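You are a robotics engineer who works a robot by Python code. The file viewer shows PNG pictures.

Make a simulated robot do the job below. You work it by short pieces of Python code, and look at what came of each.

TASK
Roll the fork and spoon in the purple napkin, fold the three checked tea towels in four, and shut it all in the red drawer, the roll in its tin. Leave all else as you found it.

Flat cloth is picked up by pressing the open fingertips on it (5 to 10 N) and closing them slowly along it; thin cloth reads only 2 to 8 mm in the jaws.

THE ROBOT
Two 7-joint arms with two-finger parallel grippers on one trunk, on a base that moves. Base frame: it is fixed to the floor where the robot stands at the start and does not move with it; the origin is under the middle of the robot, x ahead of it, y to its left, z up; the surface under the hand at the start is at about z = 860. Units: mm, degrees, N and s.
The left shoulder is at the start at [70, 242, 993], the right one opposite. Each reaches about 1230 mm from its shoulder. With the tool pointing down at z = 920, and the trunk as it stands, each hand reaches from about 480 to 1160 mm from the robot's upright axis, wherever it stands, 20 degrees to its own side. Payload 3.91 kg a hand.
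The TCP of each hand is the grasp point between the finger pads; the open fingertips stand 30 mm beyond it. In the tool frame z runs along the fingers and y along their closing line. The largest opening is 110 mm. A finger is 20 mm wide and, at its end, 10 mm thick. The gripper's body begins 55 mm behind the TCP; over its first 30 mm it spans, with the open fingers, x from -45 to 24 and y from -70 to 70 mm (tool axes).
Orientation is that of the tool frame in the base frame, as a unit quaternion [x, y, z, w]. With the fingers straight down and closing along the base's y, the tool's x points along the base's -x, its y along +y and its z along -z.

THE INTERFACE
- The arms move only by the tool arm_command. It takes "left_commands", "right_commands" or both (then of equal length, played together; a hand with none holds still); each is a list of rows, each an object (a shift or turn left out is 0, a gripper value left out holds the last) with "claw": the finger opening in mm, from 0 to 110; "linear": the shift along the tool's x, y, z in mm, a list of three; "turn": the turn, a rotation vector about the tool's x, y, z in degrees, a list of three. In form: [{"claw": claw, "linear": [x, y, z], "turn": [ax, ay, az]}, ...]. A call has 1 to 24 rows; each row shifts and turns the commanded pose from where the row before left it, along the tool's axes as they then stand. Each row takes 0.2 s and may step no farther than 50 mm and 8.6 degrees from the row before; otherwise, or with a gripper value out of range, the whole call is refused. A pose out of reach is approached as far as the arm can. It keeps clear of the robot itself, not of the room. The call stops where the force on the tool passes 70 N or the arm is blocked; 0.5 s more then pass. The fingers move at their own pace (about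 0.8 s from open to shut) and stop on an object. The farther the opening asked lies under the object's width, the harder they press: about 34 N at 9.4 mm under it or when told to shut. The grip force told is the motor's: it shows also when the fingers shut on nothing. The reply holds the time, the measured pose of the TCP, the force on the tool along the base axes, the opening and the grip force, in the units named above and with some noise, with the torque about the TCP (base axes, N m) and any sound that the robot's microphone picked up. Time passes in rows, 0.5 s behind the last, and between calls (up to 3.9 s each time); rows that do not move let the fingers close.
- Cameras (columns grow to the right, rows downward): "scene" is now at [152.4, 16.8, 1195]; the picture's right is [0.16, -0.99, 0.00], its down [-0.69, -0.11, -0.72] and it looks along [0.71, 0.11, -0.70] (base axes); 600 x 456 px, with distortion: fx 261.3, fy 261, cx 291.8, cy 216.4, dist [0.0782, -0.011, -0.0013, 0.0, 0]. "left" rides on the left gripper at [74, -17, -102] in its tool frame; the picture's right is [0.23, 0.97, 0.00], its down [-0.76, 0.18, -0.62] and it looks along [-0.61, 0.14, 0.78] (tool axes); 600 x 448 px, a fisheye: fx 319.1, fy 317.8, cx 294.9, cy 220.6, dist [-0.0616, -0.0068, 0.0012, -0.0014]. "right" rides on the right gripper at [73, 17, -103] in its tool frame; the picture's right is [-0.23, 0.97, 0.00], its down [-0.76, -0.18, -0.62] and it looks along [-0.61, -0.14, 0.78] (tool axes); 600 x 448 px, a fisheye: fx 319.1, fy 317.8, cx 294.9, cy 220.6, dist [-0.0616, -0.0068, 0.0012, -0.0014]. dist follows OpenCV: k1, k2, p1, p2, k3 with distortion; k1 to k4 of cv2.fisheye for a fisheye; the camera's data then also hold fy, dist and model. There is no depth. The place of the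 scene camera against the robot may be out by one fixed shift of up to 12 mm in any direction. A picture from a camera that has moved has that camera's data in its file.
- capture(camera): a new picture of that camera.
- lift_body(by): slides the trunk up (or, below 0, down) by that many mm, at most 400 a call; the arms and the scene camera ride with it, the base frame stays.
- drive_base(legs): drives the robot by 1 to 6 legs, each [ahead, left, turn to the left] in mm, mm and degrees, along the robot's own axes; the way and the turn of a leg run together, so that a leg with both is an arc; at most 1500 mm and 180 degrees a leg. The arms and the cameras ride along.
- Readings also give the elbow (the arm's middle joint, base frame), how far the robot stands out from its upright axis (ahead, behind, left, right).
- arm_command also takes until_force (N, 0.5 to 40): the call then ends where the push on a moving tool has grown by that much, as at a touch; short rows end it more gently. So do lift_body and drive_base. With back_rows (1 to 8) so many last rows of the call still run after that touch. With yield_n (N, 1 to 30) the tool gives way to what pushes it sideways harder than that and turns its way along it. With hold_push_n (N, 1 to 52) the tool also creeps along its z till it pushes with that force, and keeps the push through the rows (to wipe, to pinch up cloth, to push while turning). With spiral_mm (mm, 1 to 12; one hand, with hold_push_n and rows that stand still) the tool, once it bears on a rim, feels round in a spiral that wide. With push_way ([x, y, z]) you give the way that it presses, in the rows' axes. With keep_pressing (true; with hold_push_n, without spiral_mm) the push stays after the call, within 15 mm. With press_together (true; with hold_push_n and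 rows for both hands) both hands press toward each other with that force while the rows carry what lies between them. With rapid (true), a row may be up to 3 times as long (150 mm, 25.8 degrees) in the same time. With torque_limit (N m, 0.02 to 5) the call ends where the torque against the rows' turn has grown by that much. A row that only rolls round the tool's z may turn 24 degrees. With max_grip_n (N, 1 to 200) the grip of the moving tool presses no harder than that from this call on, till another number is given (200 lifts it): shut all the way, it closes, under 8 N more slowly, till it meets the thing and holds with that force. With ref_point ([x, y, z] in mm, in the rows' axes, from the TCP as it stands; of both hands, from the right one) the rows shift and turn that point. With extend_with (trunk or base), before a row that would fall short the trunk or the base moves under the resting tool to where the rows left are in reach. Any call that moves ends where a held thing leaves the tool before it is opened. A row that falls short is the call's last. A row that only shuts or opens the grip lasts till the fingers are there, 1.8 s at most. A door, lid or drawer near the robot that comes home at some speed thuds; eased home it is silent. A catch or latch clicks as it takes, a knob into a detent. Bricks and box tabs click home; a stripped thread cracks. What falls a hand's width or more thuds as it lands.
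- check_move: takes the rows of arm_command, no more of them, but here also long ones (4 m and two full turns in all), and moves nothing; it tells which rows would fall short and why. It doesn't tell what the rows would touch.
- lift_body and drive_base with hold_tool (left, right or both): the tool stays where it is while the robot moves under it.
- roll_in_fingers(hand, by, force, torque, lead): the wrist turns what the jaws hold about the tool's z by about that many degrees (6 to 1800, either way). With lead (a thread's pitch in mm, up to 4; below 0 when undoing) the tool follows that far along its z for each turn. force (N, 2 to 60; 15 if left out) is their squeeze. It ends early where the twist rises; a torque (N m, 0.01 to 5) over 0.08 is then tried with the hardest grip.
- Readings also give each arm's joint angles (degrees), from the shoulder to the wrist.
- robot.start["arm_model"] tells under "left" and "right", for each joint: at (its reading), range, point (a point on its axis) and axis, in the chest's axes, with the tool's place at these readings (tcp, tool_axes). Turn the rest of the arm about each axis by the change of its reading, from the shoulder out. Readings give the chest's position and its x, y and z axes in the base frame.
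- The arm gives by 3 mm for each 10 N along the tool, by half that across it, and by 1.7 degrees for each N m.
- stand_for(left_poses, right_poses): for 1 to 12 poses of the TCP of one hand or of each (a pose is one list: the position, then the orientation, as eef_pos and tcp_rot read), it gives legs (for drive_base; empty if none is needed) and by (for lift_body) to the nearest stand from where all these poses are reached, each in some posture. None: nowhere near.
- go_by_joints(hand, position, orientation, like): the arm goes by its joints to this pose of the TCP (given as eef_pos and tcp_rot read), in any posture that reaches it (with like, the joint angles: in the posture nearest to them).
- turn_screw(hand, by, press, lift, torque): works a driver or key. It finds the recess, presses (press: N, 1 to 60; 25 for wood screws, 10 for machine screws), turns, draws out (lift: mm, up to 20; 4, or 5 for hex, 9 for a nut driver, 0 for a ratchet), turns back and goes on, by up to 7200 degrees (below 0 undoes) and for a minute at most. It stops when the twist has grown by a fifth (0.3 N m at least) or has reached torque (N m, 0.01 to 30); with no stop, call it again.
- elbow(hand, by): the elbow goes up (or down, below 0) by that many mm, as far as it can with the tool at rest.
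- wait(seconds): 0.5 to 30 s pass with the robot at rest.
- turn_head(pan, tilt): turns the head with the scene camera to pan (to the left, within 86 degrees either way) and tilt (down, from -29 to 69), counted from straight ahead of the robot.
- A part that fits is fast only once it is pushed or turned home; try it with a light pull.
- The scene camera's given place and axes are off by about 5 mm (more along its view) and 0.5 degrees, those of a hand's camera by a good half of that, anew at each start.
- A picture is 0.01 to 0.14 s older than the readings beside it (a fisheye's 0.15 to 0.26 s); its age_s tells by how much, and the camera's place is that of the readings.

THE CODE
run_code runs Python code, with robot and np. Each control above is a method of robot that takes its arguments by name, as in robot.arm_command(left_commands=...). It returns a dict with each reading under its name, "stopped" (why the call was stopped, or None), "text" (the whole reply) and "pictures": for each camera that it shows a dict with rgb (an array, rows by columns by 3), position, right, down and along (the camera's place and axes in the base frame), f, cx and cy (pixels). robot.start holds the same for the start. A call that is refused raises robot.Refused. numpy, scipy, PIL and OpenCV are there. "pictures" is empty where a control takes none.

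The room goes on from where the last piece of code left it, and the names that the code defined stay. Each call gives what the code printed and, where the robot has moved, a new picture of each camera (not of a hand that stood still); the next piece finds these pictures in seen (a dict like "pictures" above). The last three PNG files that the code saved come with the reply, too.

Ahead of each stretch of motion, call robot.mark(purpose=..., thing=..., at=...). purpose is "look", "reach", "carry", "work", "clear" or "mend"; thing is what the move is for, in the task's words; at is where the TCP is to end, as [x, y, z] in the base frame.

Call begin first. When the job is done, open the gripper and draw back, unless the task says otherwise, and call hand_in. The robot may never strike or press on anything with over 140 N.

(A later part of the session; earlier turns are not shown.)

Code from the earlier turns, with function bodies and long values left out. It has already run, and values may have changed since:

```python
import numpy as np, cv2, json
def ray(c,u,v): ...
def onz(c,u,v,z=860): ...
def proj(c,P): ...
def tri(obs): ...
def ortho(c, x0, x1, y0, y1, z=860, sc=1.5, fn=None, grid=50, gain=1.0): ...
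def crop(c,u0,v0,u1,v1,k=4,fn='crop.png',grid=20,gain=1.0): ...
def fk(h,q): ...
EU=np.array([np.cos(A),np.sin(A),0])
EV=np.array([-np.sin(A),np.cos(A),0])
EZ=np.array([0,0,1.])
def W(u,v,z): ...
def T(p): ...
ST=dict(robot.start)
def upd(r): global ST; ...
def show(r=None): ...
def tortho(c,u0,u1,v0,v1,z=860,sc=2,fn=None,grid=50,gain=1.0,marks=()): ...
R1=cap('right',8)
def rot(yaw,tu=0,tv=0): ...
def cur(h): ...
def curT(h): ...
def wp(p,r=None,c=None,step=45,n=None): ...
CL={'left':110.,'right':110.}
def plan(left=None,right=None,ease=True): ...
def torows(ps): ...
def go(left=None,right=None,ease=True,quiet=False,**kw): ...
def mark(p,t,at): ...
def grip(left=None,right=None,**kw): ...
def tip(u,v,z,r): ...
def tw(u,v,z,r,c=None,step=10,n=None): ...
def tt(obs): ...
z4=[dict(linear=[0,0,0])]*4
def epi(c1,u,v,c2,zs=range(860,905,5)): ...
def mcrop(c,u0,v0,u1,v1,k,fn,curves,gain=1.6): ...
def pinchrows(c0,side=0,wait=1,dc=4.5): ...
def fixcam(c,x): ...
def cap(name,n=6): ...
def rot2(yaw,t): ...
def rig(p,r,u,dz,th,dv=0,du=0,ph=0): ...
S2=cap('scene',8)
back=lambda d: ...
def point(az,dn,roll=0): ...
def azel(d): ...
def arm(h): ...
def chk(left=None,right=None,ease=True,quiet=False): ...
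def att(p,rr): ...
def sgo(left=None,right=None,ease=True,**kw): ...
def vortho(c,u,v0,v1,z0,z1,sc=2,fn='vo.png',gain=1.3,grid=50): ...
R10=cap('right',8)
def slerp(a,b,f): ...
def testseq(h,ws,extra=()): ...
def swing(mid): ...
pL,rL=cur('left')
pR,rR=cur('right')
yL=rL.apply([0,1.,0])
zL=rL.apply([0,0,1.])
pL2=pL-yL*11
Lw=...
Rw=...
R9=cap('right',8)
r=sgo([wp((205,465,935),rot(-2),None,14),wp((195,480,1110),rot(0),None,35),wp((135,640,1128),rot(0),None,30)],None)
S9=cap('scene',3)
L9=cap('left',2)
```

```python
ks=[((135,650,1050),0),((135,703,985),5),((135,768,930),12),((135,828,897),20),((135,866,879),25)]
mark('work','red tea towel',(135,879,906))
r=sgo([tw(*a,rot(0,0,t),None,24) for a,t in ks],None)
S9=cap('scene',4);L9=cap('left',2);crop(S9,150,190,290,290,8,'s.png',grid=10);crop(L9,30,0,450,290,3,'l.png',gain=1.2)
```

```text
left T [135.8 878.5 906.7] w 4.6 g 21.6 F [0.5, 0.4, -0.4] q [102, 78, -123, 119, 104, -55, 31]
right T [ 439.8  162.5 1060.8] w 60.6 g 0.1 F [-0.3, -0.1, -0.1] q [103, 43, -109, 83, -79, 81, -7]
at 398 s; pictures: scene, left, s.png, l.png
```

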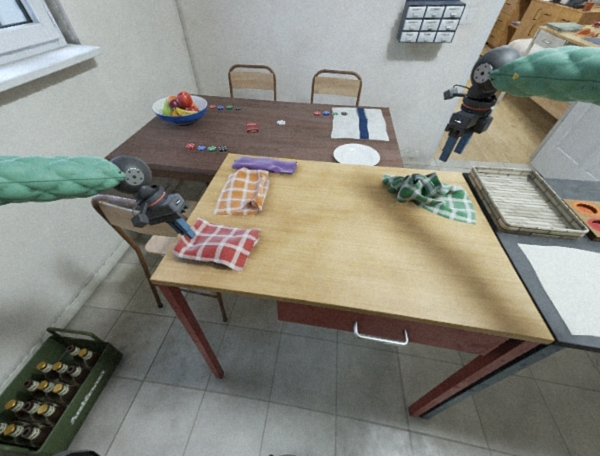

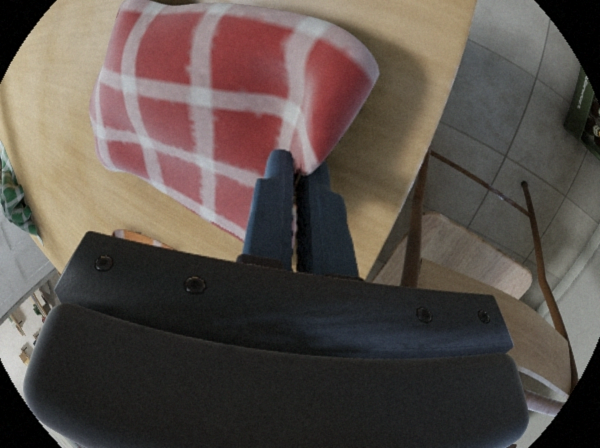

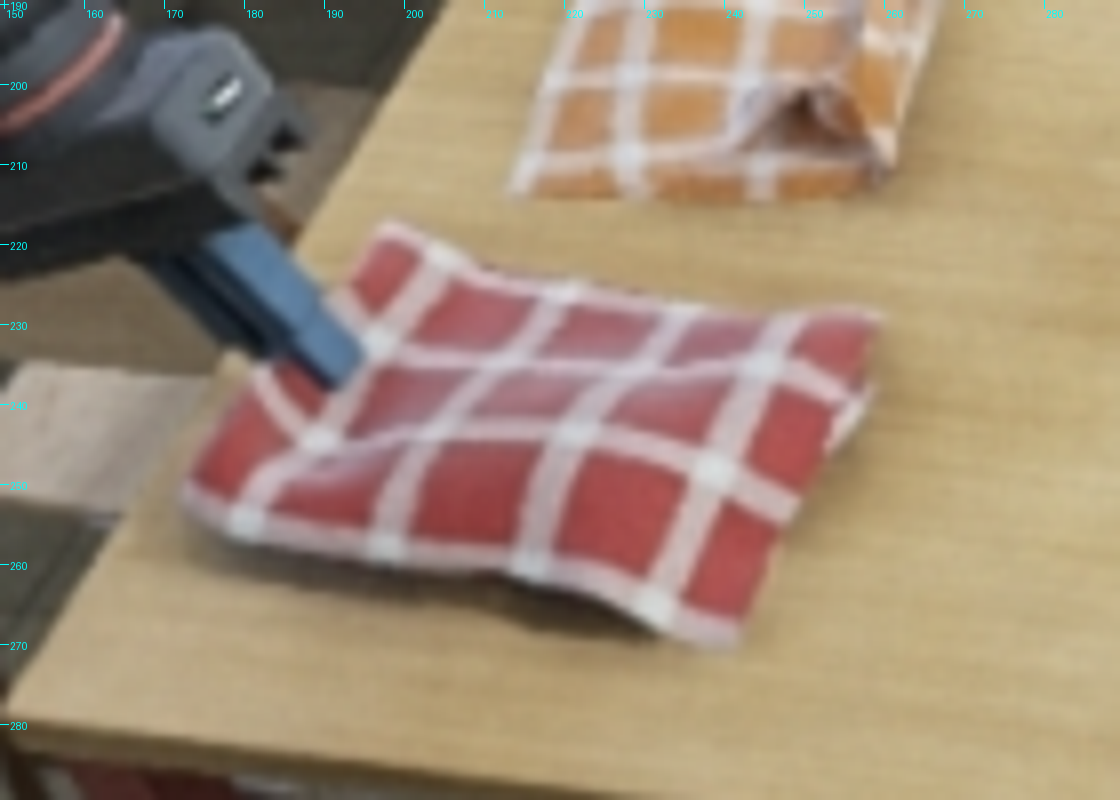

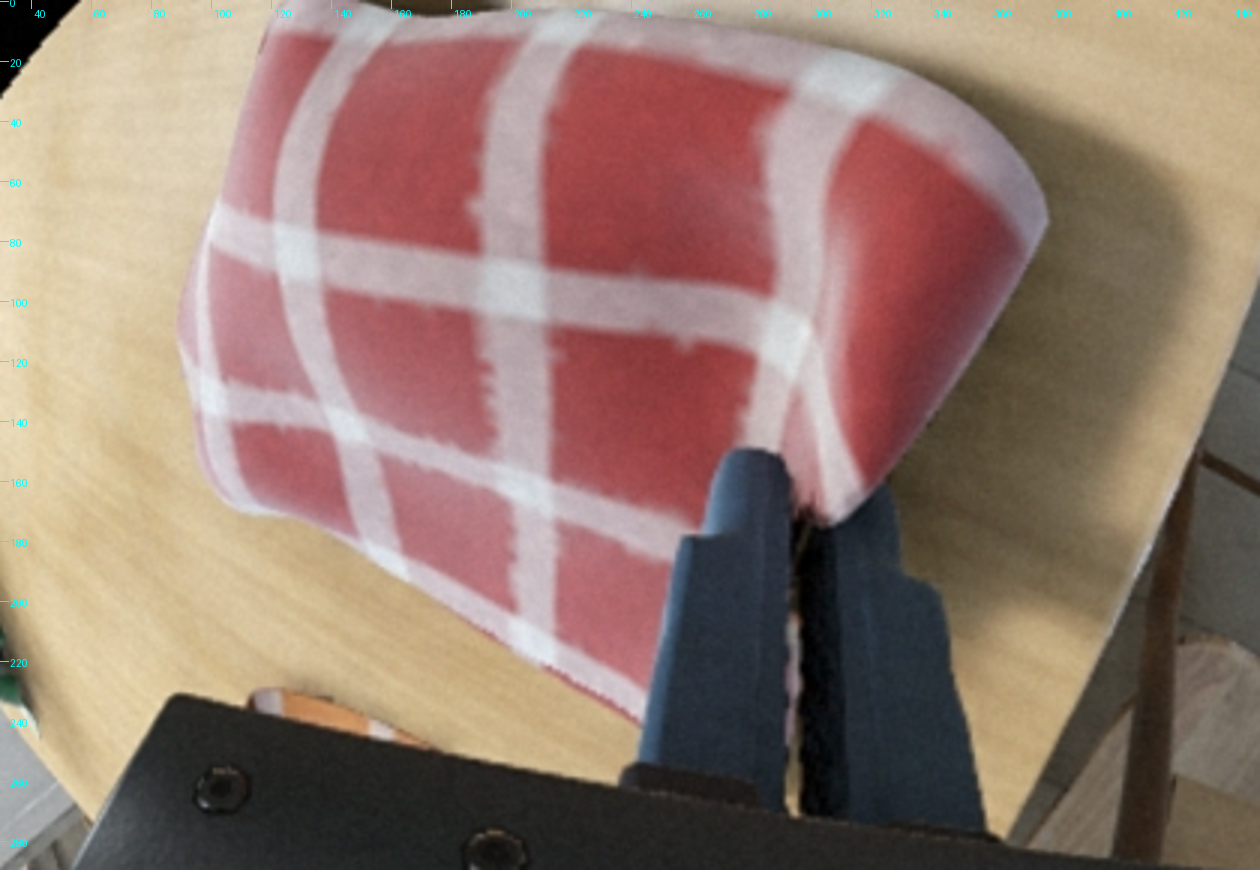

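```python
mark('clear','red tea towel',(60,760,1010))
Lw=[tw(135,868,878,rot(0,0,25),34,n=3),tw(135,868,880,rot(0,0,25),40,n=1),tw(135,885,935,rot(0,0,20),50,n=3),wp((70,770,1000),rot(-5,0,0),80,n=5)]
r=sgo(Lw,None,ease=False)
S9=cap('scene',6);L9=cap('left',4);crop(S9,150,190,290,290,8,'s.png',grid=10);crop(L9,100,20,520,290,3,'l.png',gain=1.2)
```

```text
left T [ 70.5 769.6 999.6] w 80.6 g 0.1 F [0.6, 0.6, -0.8] q [112, 66, -121, 136, 88, -76, 63]
right T [ 439.9  161.8 1060.5] w 60.6 g 0.0 F [0.1, 0.1, 0.0] q [103, 43, -109, 83, -79, 81, -7]
at 403 s; pictures: scene, left, s.png, l.png
```

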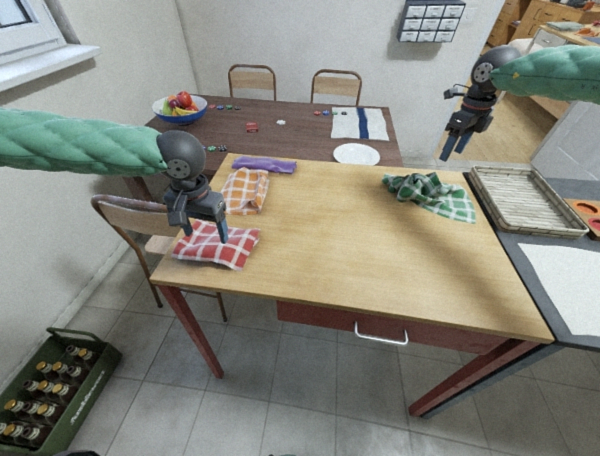

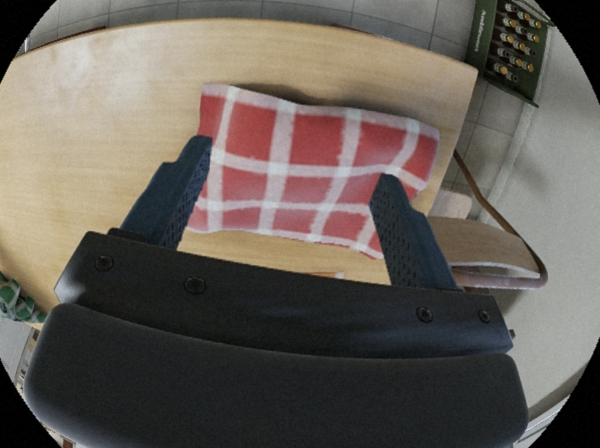

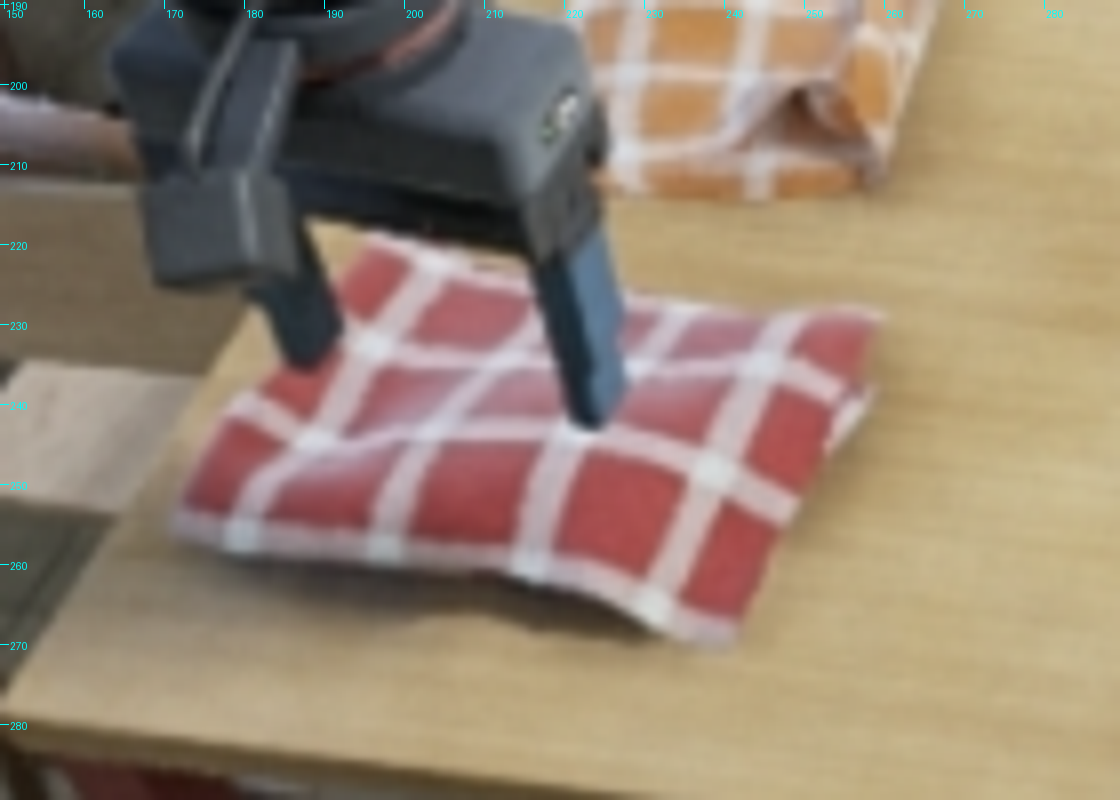

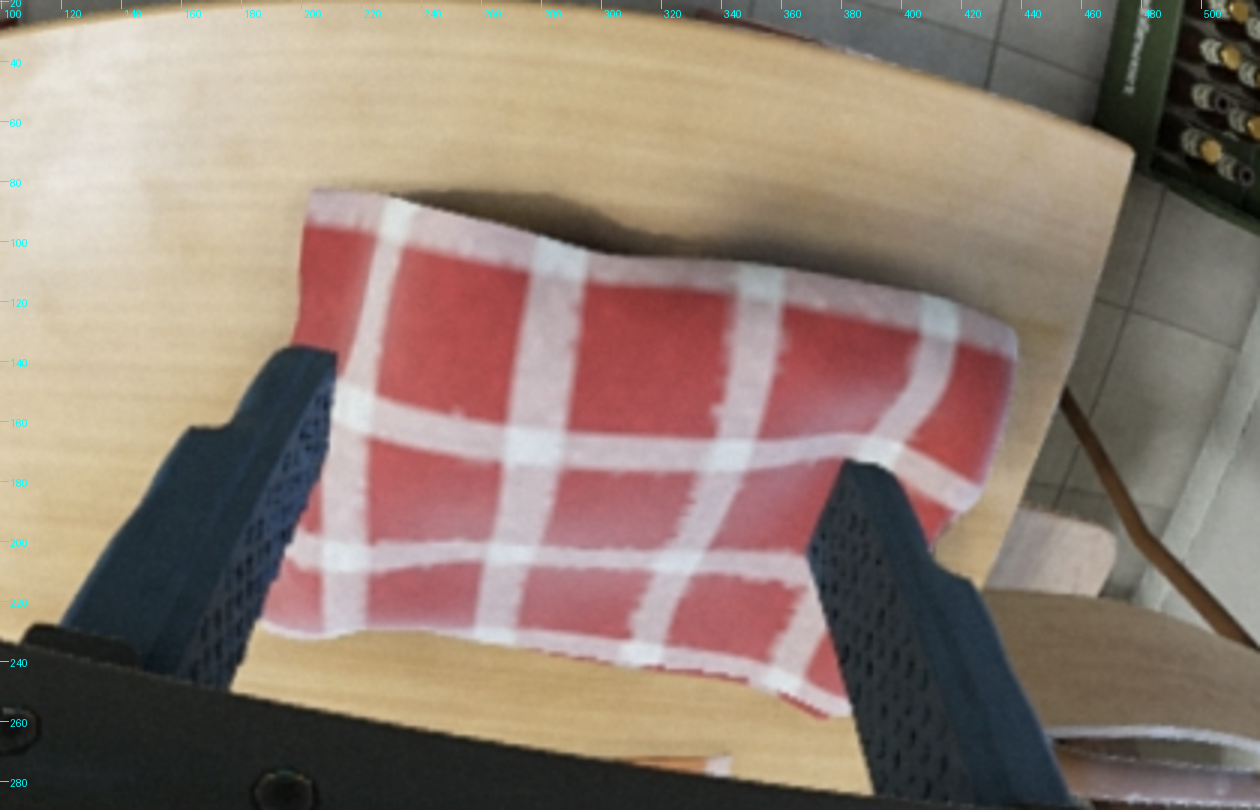

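```python
R9=cap('right',10);tortho(R9,320,500,0,200,862,6,'o.png',grid=20);tortho(R10,320,500,0,200,862,6,'o2.png',grid=20)
print(tt([(R9,338,202.5),(R10,450,197),(R1,185,148.5)]))
print('flap',tt([(R9,378,68),(R1,244,216)]),tt([(S2,436.5,171),(R1,263,237)]))
```

```text
(array([347.8,  47.2, 861. ]), array([0.2, 1.8, 2. ]))
flap (array([500.9, 111.6, 878.6]), array([0.8, 0.8])) (array([531. , 141. , 912.2]), array([1.1, 1.1]))
at 403 s; pictures: o.png, o2.png
```

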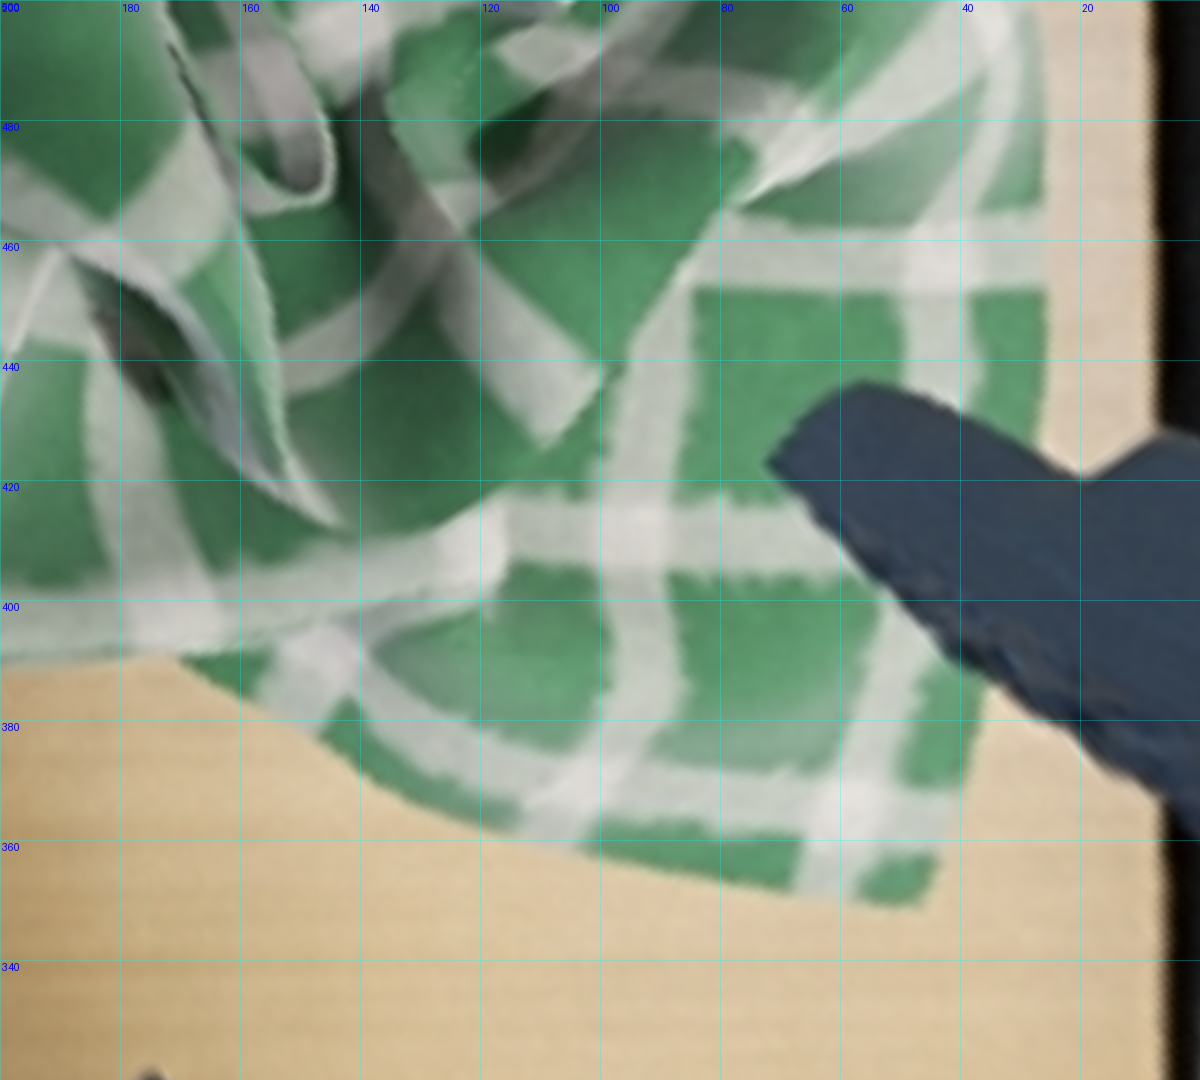

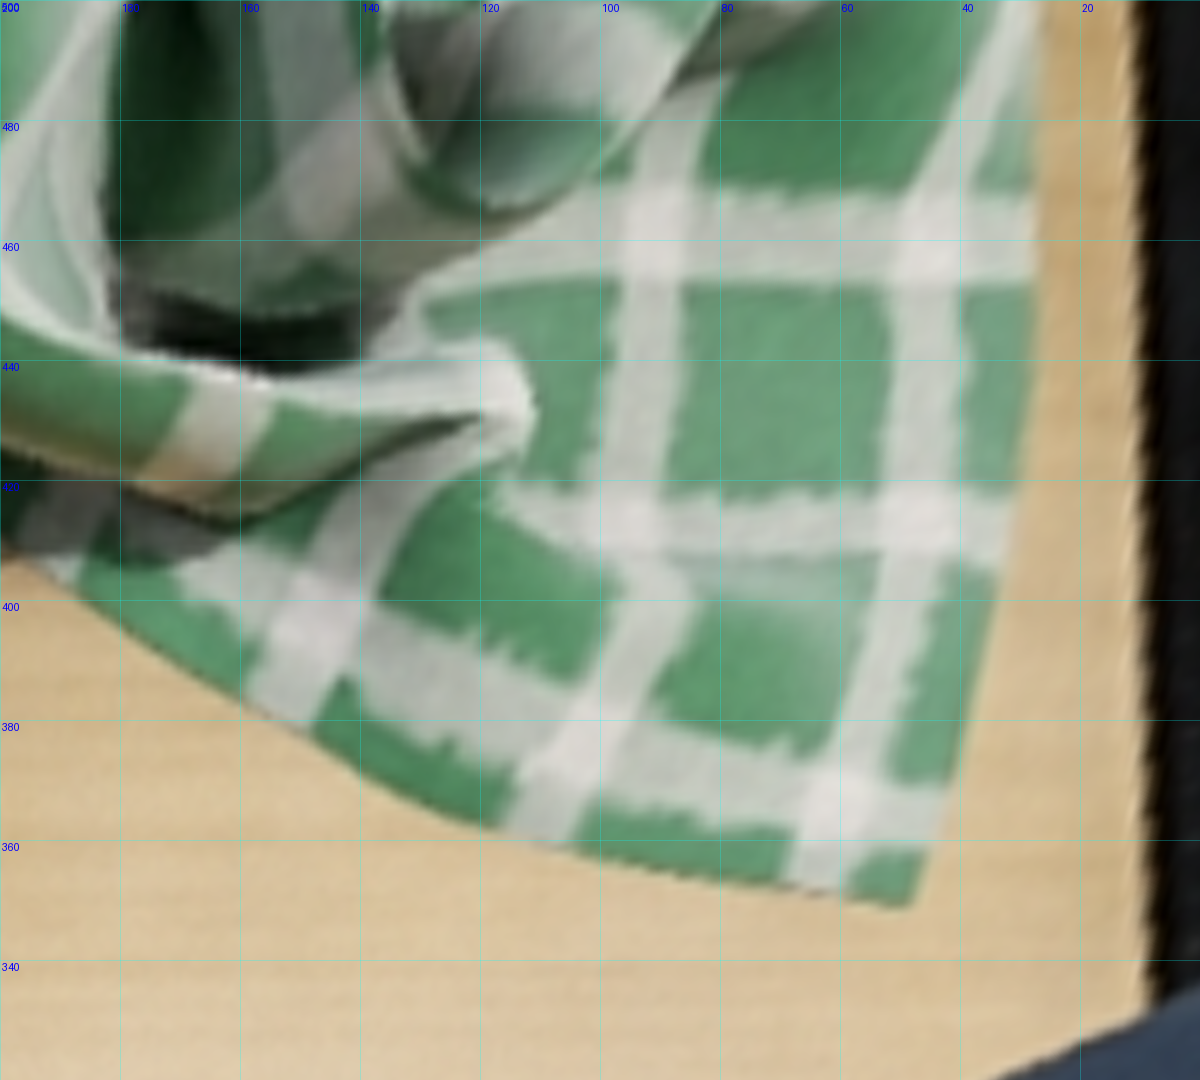

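```python
mark('reach','green tea towel',(366.5,60,890))
Rw=[wp((385,80,985),rot(-145),62,n=6),wp((366.5,60,925),rot(-147),62,n=3),wp((366.5,60,891),rot(-147),62,n=4)]
Lw=[wp((140,660,1075),rot(-30,-12,22),66,n=6),wp((190,590,1105),point(-46,42,180),60,n=3),wp((200,570,1105),point(-45,32,180),56,n=3)]
r=sgo(Lw,Rw,ease=False)
Rx=cap('right',2);crop(Rx,150,40,450,290,3,'r.png')
```

```text
left T [ 200.3  570.8 1105.4] w 56.4 g 0.0 F [0.7, 0.7, -0.6] q [98, 58, -103, 134, 42, -38, 57]
right T [367.4  58.7 891.9] w 60.6 g 0.0 F [0.5, -0.1, 3.6] q [95, 54, -114, 90, -87, 69, 2]
at 406 s; pictures: scene, right, left, r.png
```

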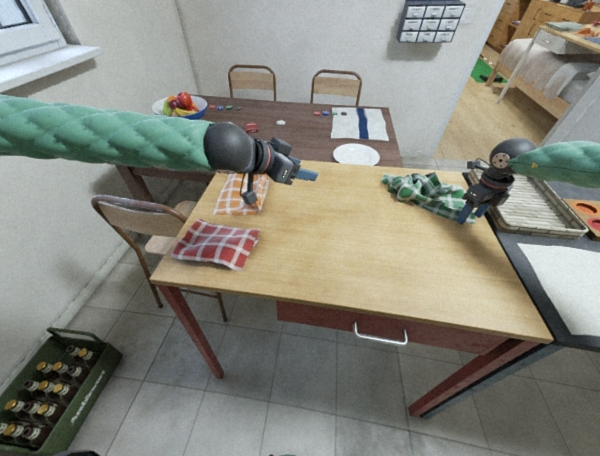

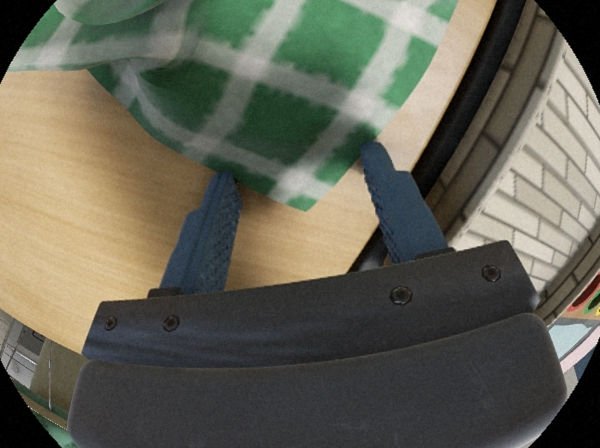

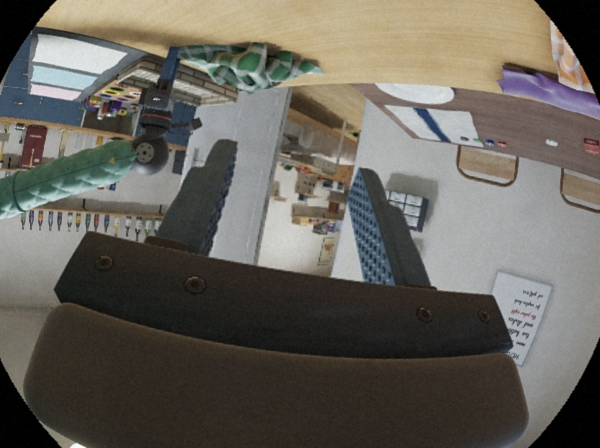

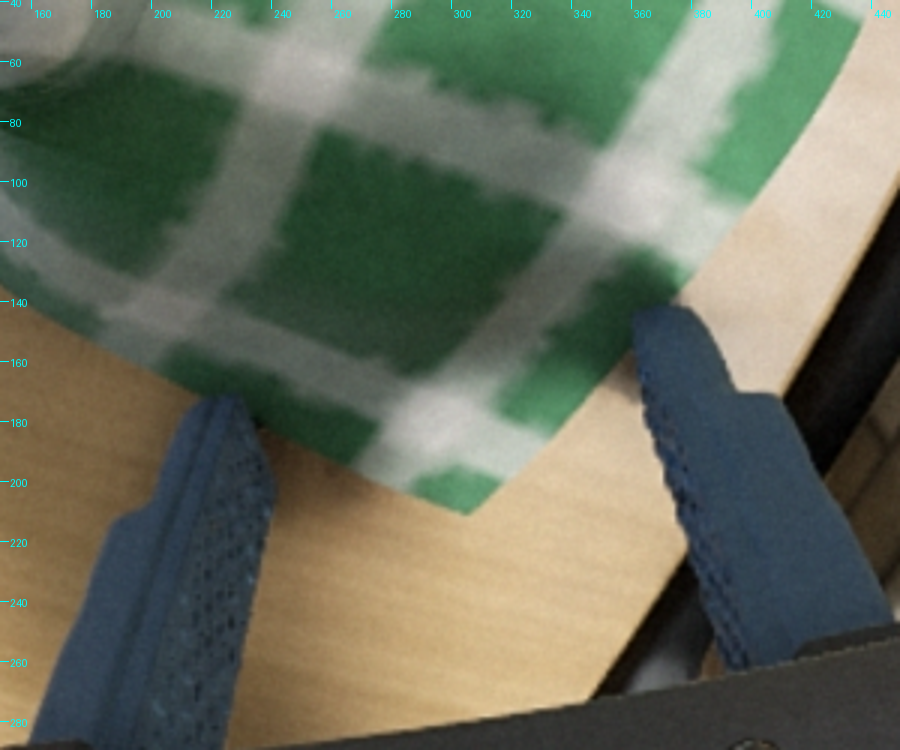

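```python
r=upd(robot.arm_command(right_commands=z4[:2]+pinchrows(60,0,0,6),hold_push_n=7));CL['right']=0.;show(r)
if ST['right_width']>0.8:
    mark('carry','green tea towel',(370,340,1470))
    r=sgo(None,[wp((372,66,960),rot(-147),None,25),wp((440,150,1170),rot(-190,-5),None,40),wp((400,280,1400),rot(-250,-15),None,35),wp((370,340,1470),rot(-272,-15),None,25)])
    r=upd(robot.wait(seconds=1.5))
    S4=cap('scene',1);R4=cap('right',1);L4=cap('left',1)
    crop(S4,320,0,490,230,5,'s.png',grid=10);crop(L4,130,0,450,300,4,'l.png',grid=10);crop(R4,200,0,400,250,4,'r.png',grid=10)
```

```text
left T [ 200.4  570.7 1105.3] w 56.4 g 0.0 F [0.4, 1.0, -0.2] q [98, 58, -103, 134, 42, -38, 57]
right T [367.6  59.1 891.7] w 2.5 g 33.8 F [0.9, -0.3, 6.8] q [95, 54, -114, 90, -88, 69, 2]
left T [ 200.5  572.2 1105.2] w 56.4 g 0.0 F [0.5, 0.8, -0.5] q [98, 58, -103, 134, 42, -38, 57]
right T [ 371.2  338.9 1466.7] w 2.5 g 33.7 F [0.1, -0.3, -0.6] q [130, 32, -105, 84, -69, 91, 142]
at 425 s; pictures: scene, right, s.png, l.png, r.png
```

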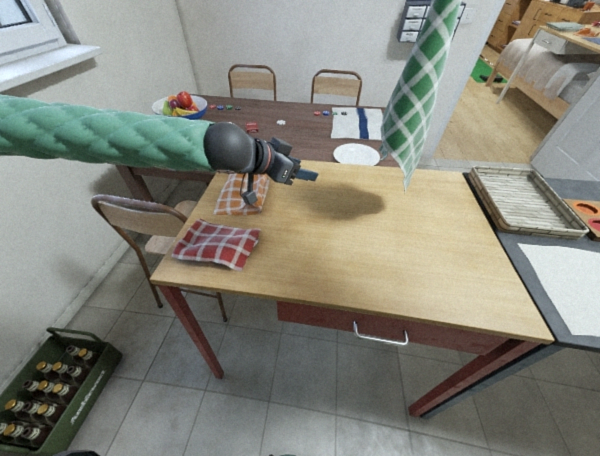

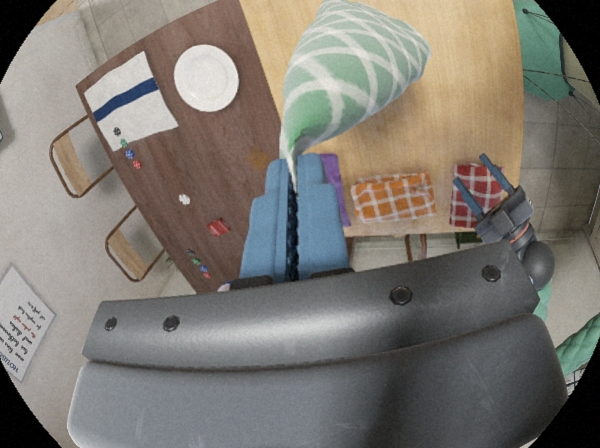

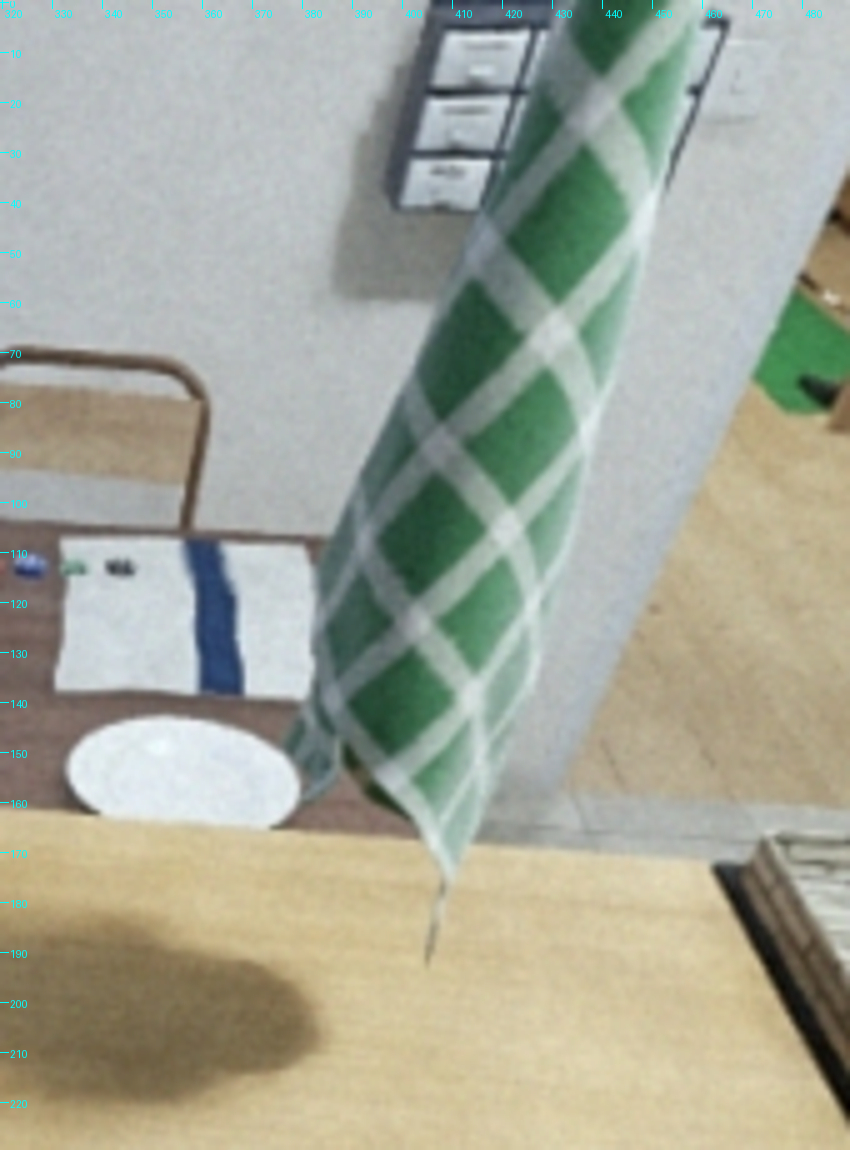

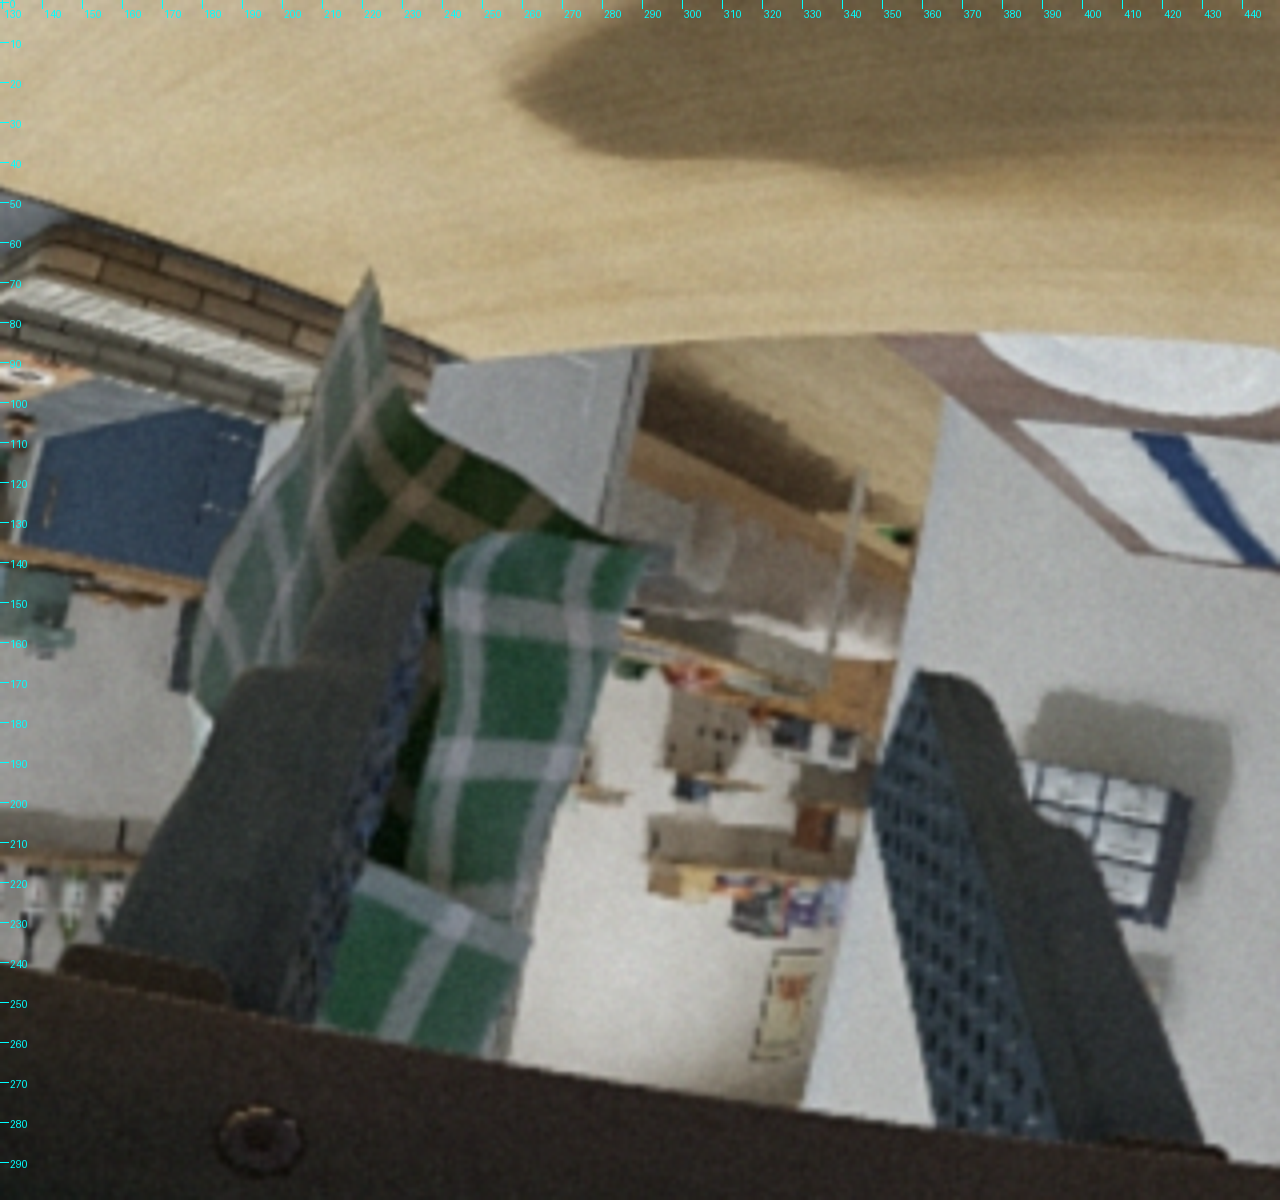

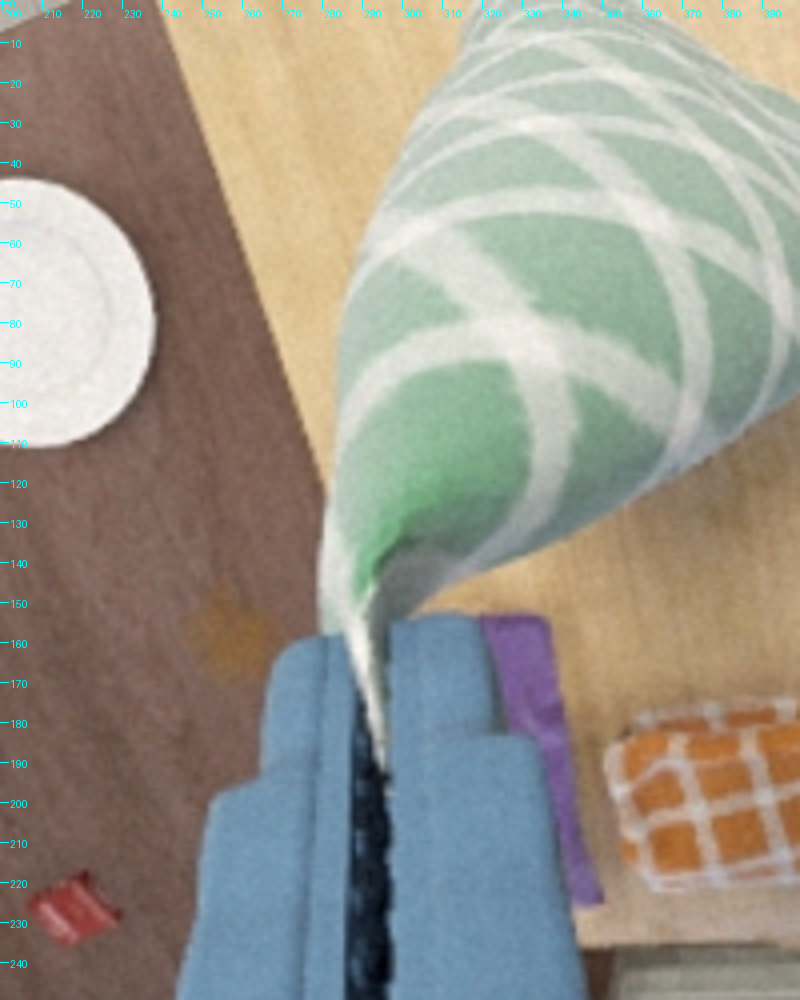

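```python
show()
S4=cap('scene',4);L4=cap('left',4)
crop(L4,190,55,310,245,6,'l.png',grid=10,gain=1.7);crop(S4,365,120,430,200,14,'s.png',grid=5,gain=1.3)
```

```text
left T [ 200.6  572.3 1105.2] w 56.4 g 0.1 F [0.5, 0.9, -0.8] q [98, 58, -103, 134, 42, -38, 57]
right T [ 371.2  339.2 1466.6] w 2.5 g 34.1 F [0.1, -0.2, -0.3] q [130, 32, -105, 84, -69, 91, 142]
at 426 s; pictures: l.png, s.png
```

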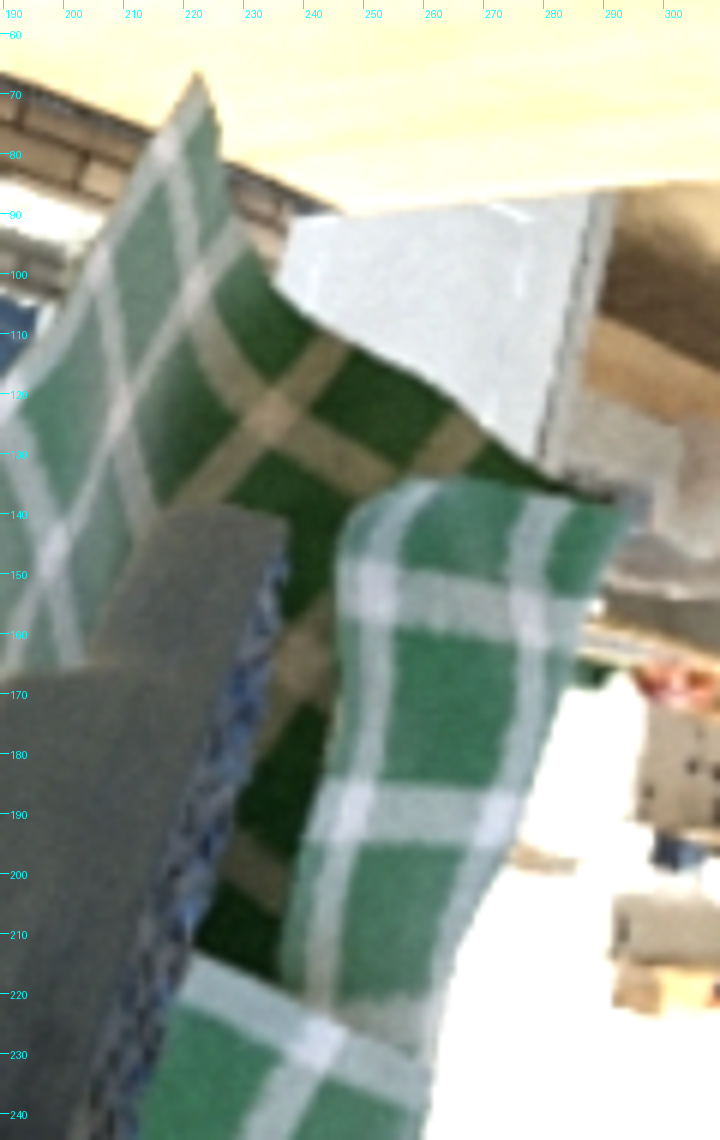

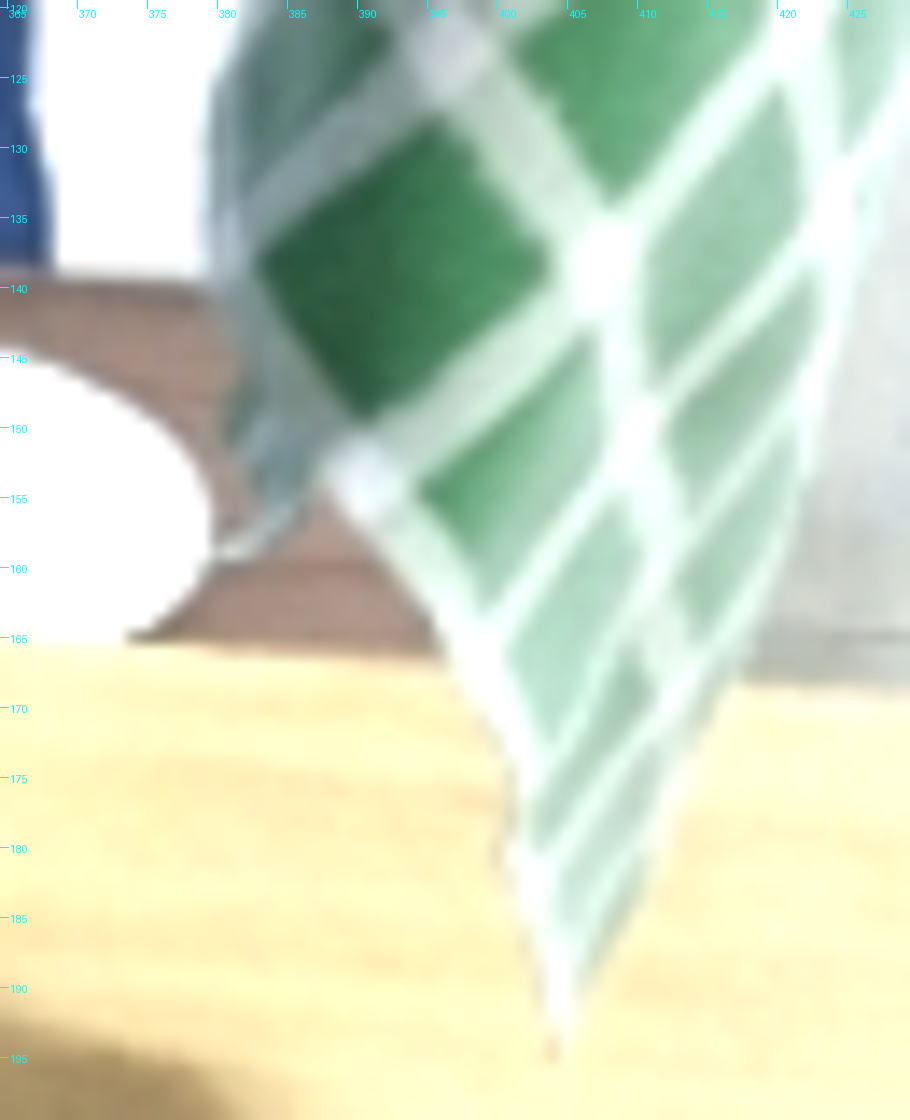

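```python
print('cam',T(L4['position']).round())
def bypitch(c,a,b,L=48.5):
    d1=ray(c,*a);d2=ray(c,*b)
    d1=d1[1] if isinstance(d1,tuple) else d1;d2=d2[1] if isinstance(d2,tuple) else d2
    h1=d1/np.hypot(d1[0],d1[1]);h2=d2/np.hypot(d2[0],d2[1]);s=L/abs(h1[2]-h2[2])
    return T(np.array(c['position'])+h1*s).round(),round(s)
print('s7',bypitch(L4,(252,154),(248.5,190)),'s6',bypitch(L4,(277.5,156),(272.5,191)))
print('diag',tt([(S4,404,195.5),(L4,222.5,66.5)]))
for nm,l in dict(corner=(246,143),s7=(258,135),s6=(281,138),bend=(293,139)).items():
    d=ray(L4,*l);d=d[1] if isinstance(d,tuple) else d
    out=[]
    for s in(360,400,440,480):
        P=np.array(L4['position'])+d/np.linalg.norm(d)*s;out.append((T(P).round().tolist(),proj(S4,P[None])[0].round(1).tolist()))
    print(nm,out)
```

```text
cam [  99.  649. 1097.]
s7 (array([ 392.,  337., 1063.]), 427) s6 (array([ 421.,  357., 1058.]), 434)
diag (array([355.5, 268.7, 935.6]), array([1.2, 1.2]))
corner [([338.0, 382.0, 1057.0], [375.0, 160.4]), ([364.0, 352.0, 1053.0], [385.2, 157.5]), ([390.0, 322.0, 1048.0], [395.0, 154.6]), ([417.0, 293.0, 1044.0], [404.4, 151.9])]
s7 [([345.0, 390.0, 1046.0], [370.6, 162.2]), ([372.0, 362.0, 1040.0], [380.2, 159.5]), ([399.0, 333.0, 1034.0], [389.4, 157.0]), ([427.0, 304.0, 1029.0], [398.2, 154.5])]
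s6 [([363.0, 409.0, 1044.0], [363.3, 158.6]), ([392.0, 383.0, 1038.0], [372.1, 155.7]), ([421.0, 356.0, 1032.0], [380.5, 152.9]), ([451.0, 329.0, 1026.0], [388.5, 150.3])]
bend [([372.0, 419.0, 1043.0], [359.5, 157.1]), ([402.0, 394.0, 1036.0], [367.9, 154.1]), ([432.0, 368.0, 1030.0], [375.8, 151.3]), ([462.0, 343.0, 1024.0], [383.4, 148.6])]
at 426 s; pictures: none, as the robot has not moved
```

```python
for a in [[(S4,398.5,166),(L4,206,99)],[(S4,390.5,153.5),(L4,190,122)],[(S4,402,181),(L4,217,79)]]: print(tt(a))
rg=point(-36,6,180)
Lw=[wp((262,425,1075),rg,56,25)];Rw=[wp((371,339,1485),rot(-294,-15),None,25)]
print(testseq('left',Lw+[wp((372,340,1075),rg),wp((250,500,1150),point(-50,50,195)),wp((100,613,1215),rot(-90))],(100,-190)))
mark('reach','green tea towel',(262,425,1075))
r=sgo(Lw,Rw)
r=upd(robot.wait(seconds=1.5))
S4=cap('scene',2);L4b=cap('left',2)
crop(L4b,140,0,440,290,4,'l.png',grid=10,gain=1.5);crop(S4,340,100,440,200,10,'s.png',grid=5,gain=1.2)
```

```text
(array([ 329.3,  313.6, 1024.1]), array([23., 23.]))
(array([ 297.1,  349.1, 1070.4]), array([29.9, 29.9]))
(array([348.8, 287.6, 975.3]), array([12.6, 12.6]))
every row is in reach
left T [ 261.8  423.6 1075.3] w 56.4 g 0.1 F [0.5, 1.1, -0.4] q [71, 39, -87, 125, -9, -50, 83]
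right T [ 371.7  339.1 1484.8] w 2.5 g 33.9 F [0.0, 0.1, -0.2] q [133, 31, -107, 82, -66, 90, 162]
at 431 s; pictures: scene, right, left, l.png, s.png
```

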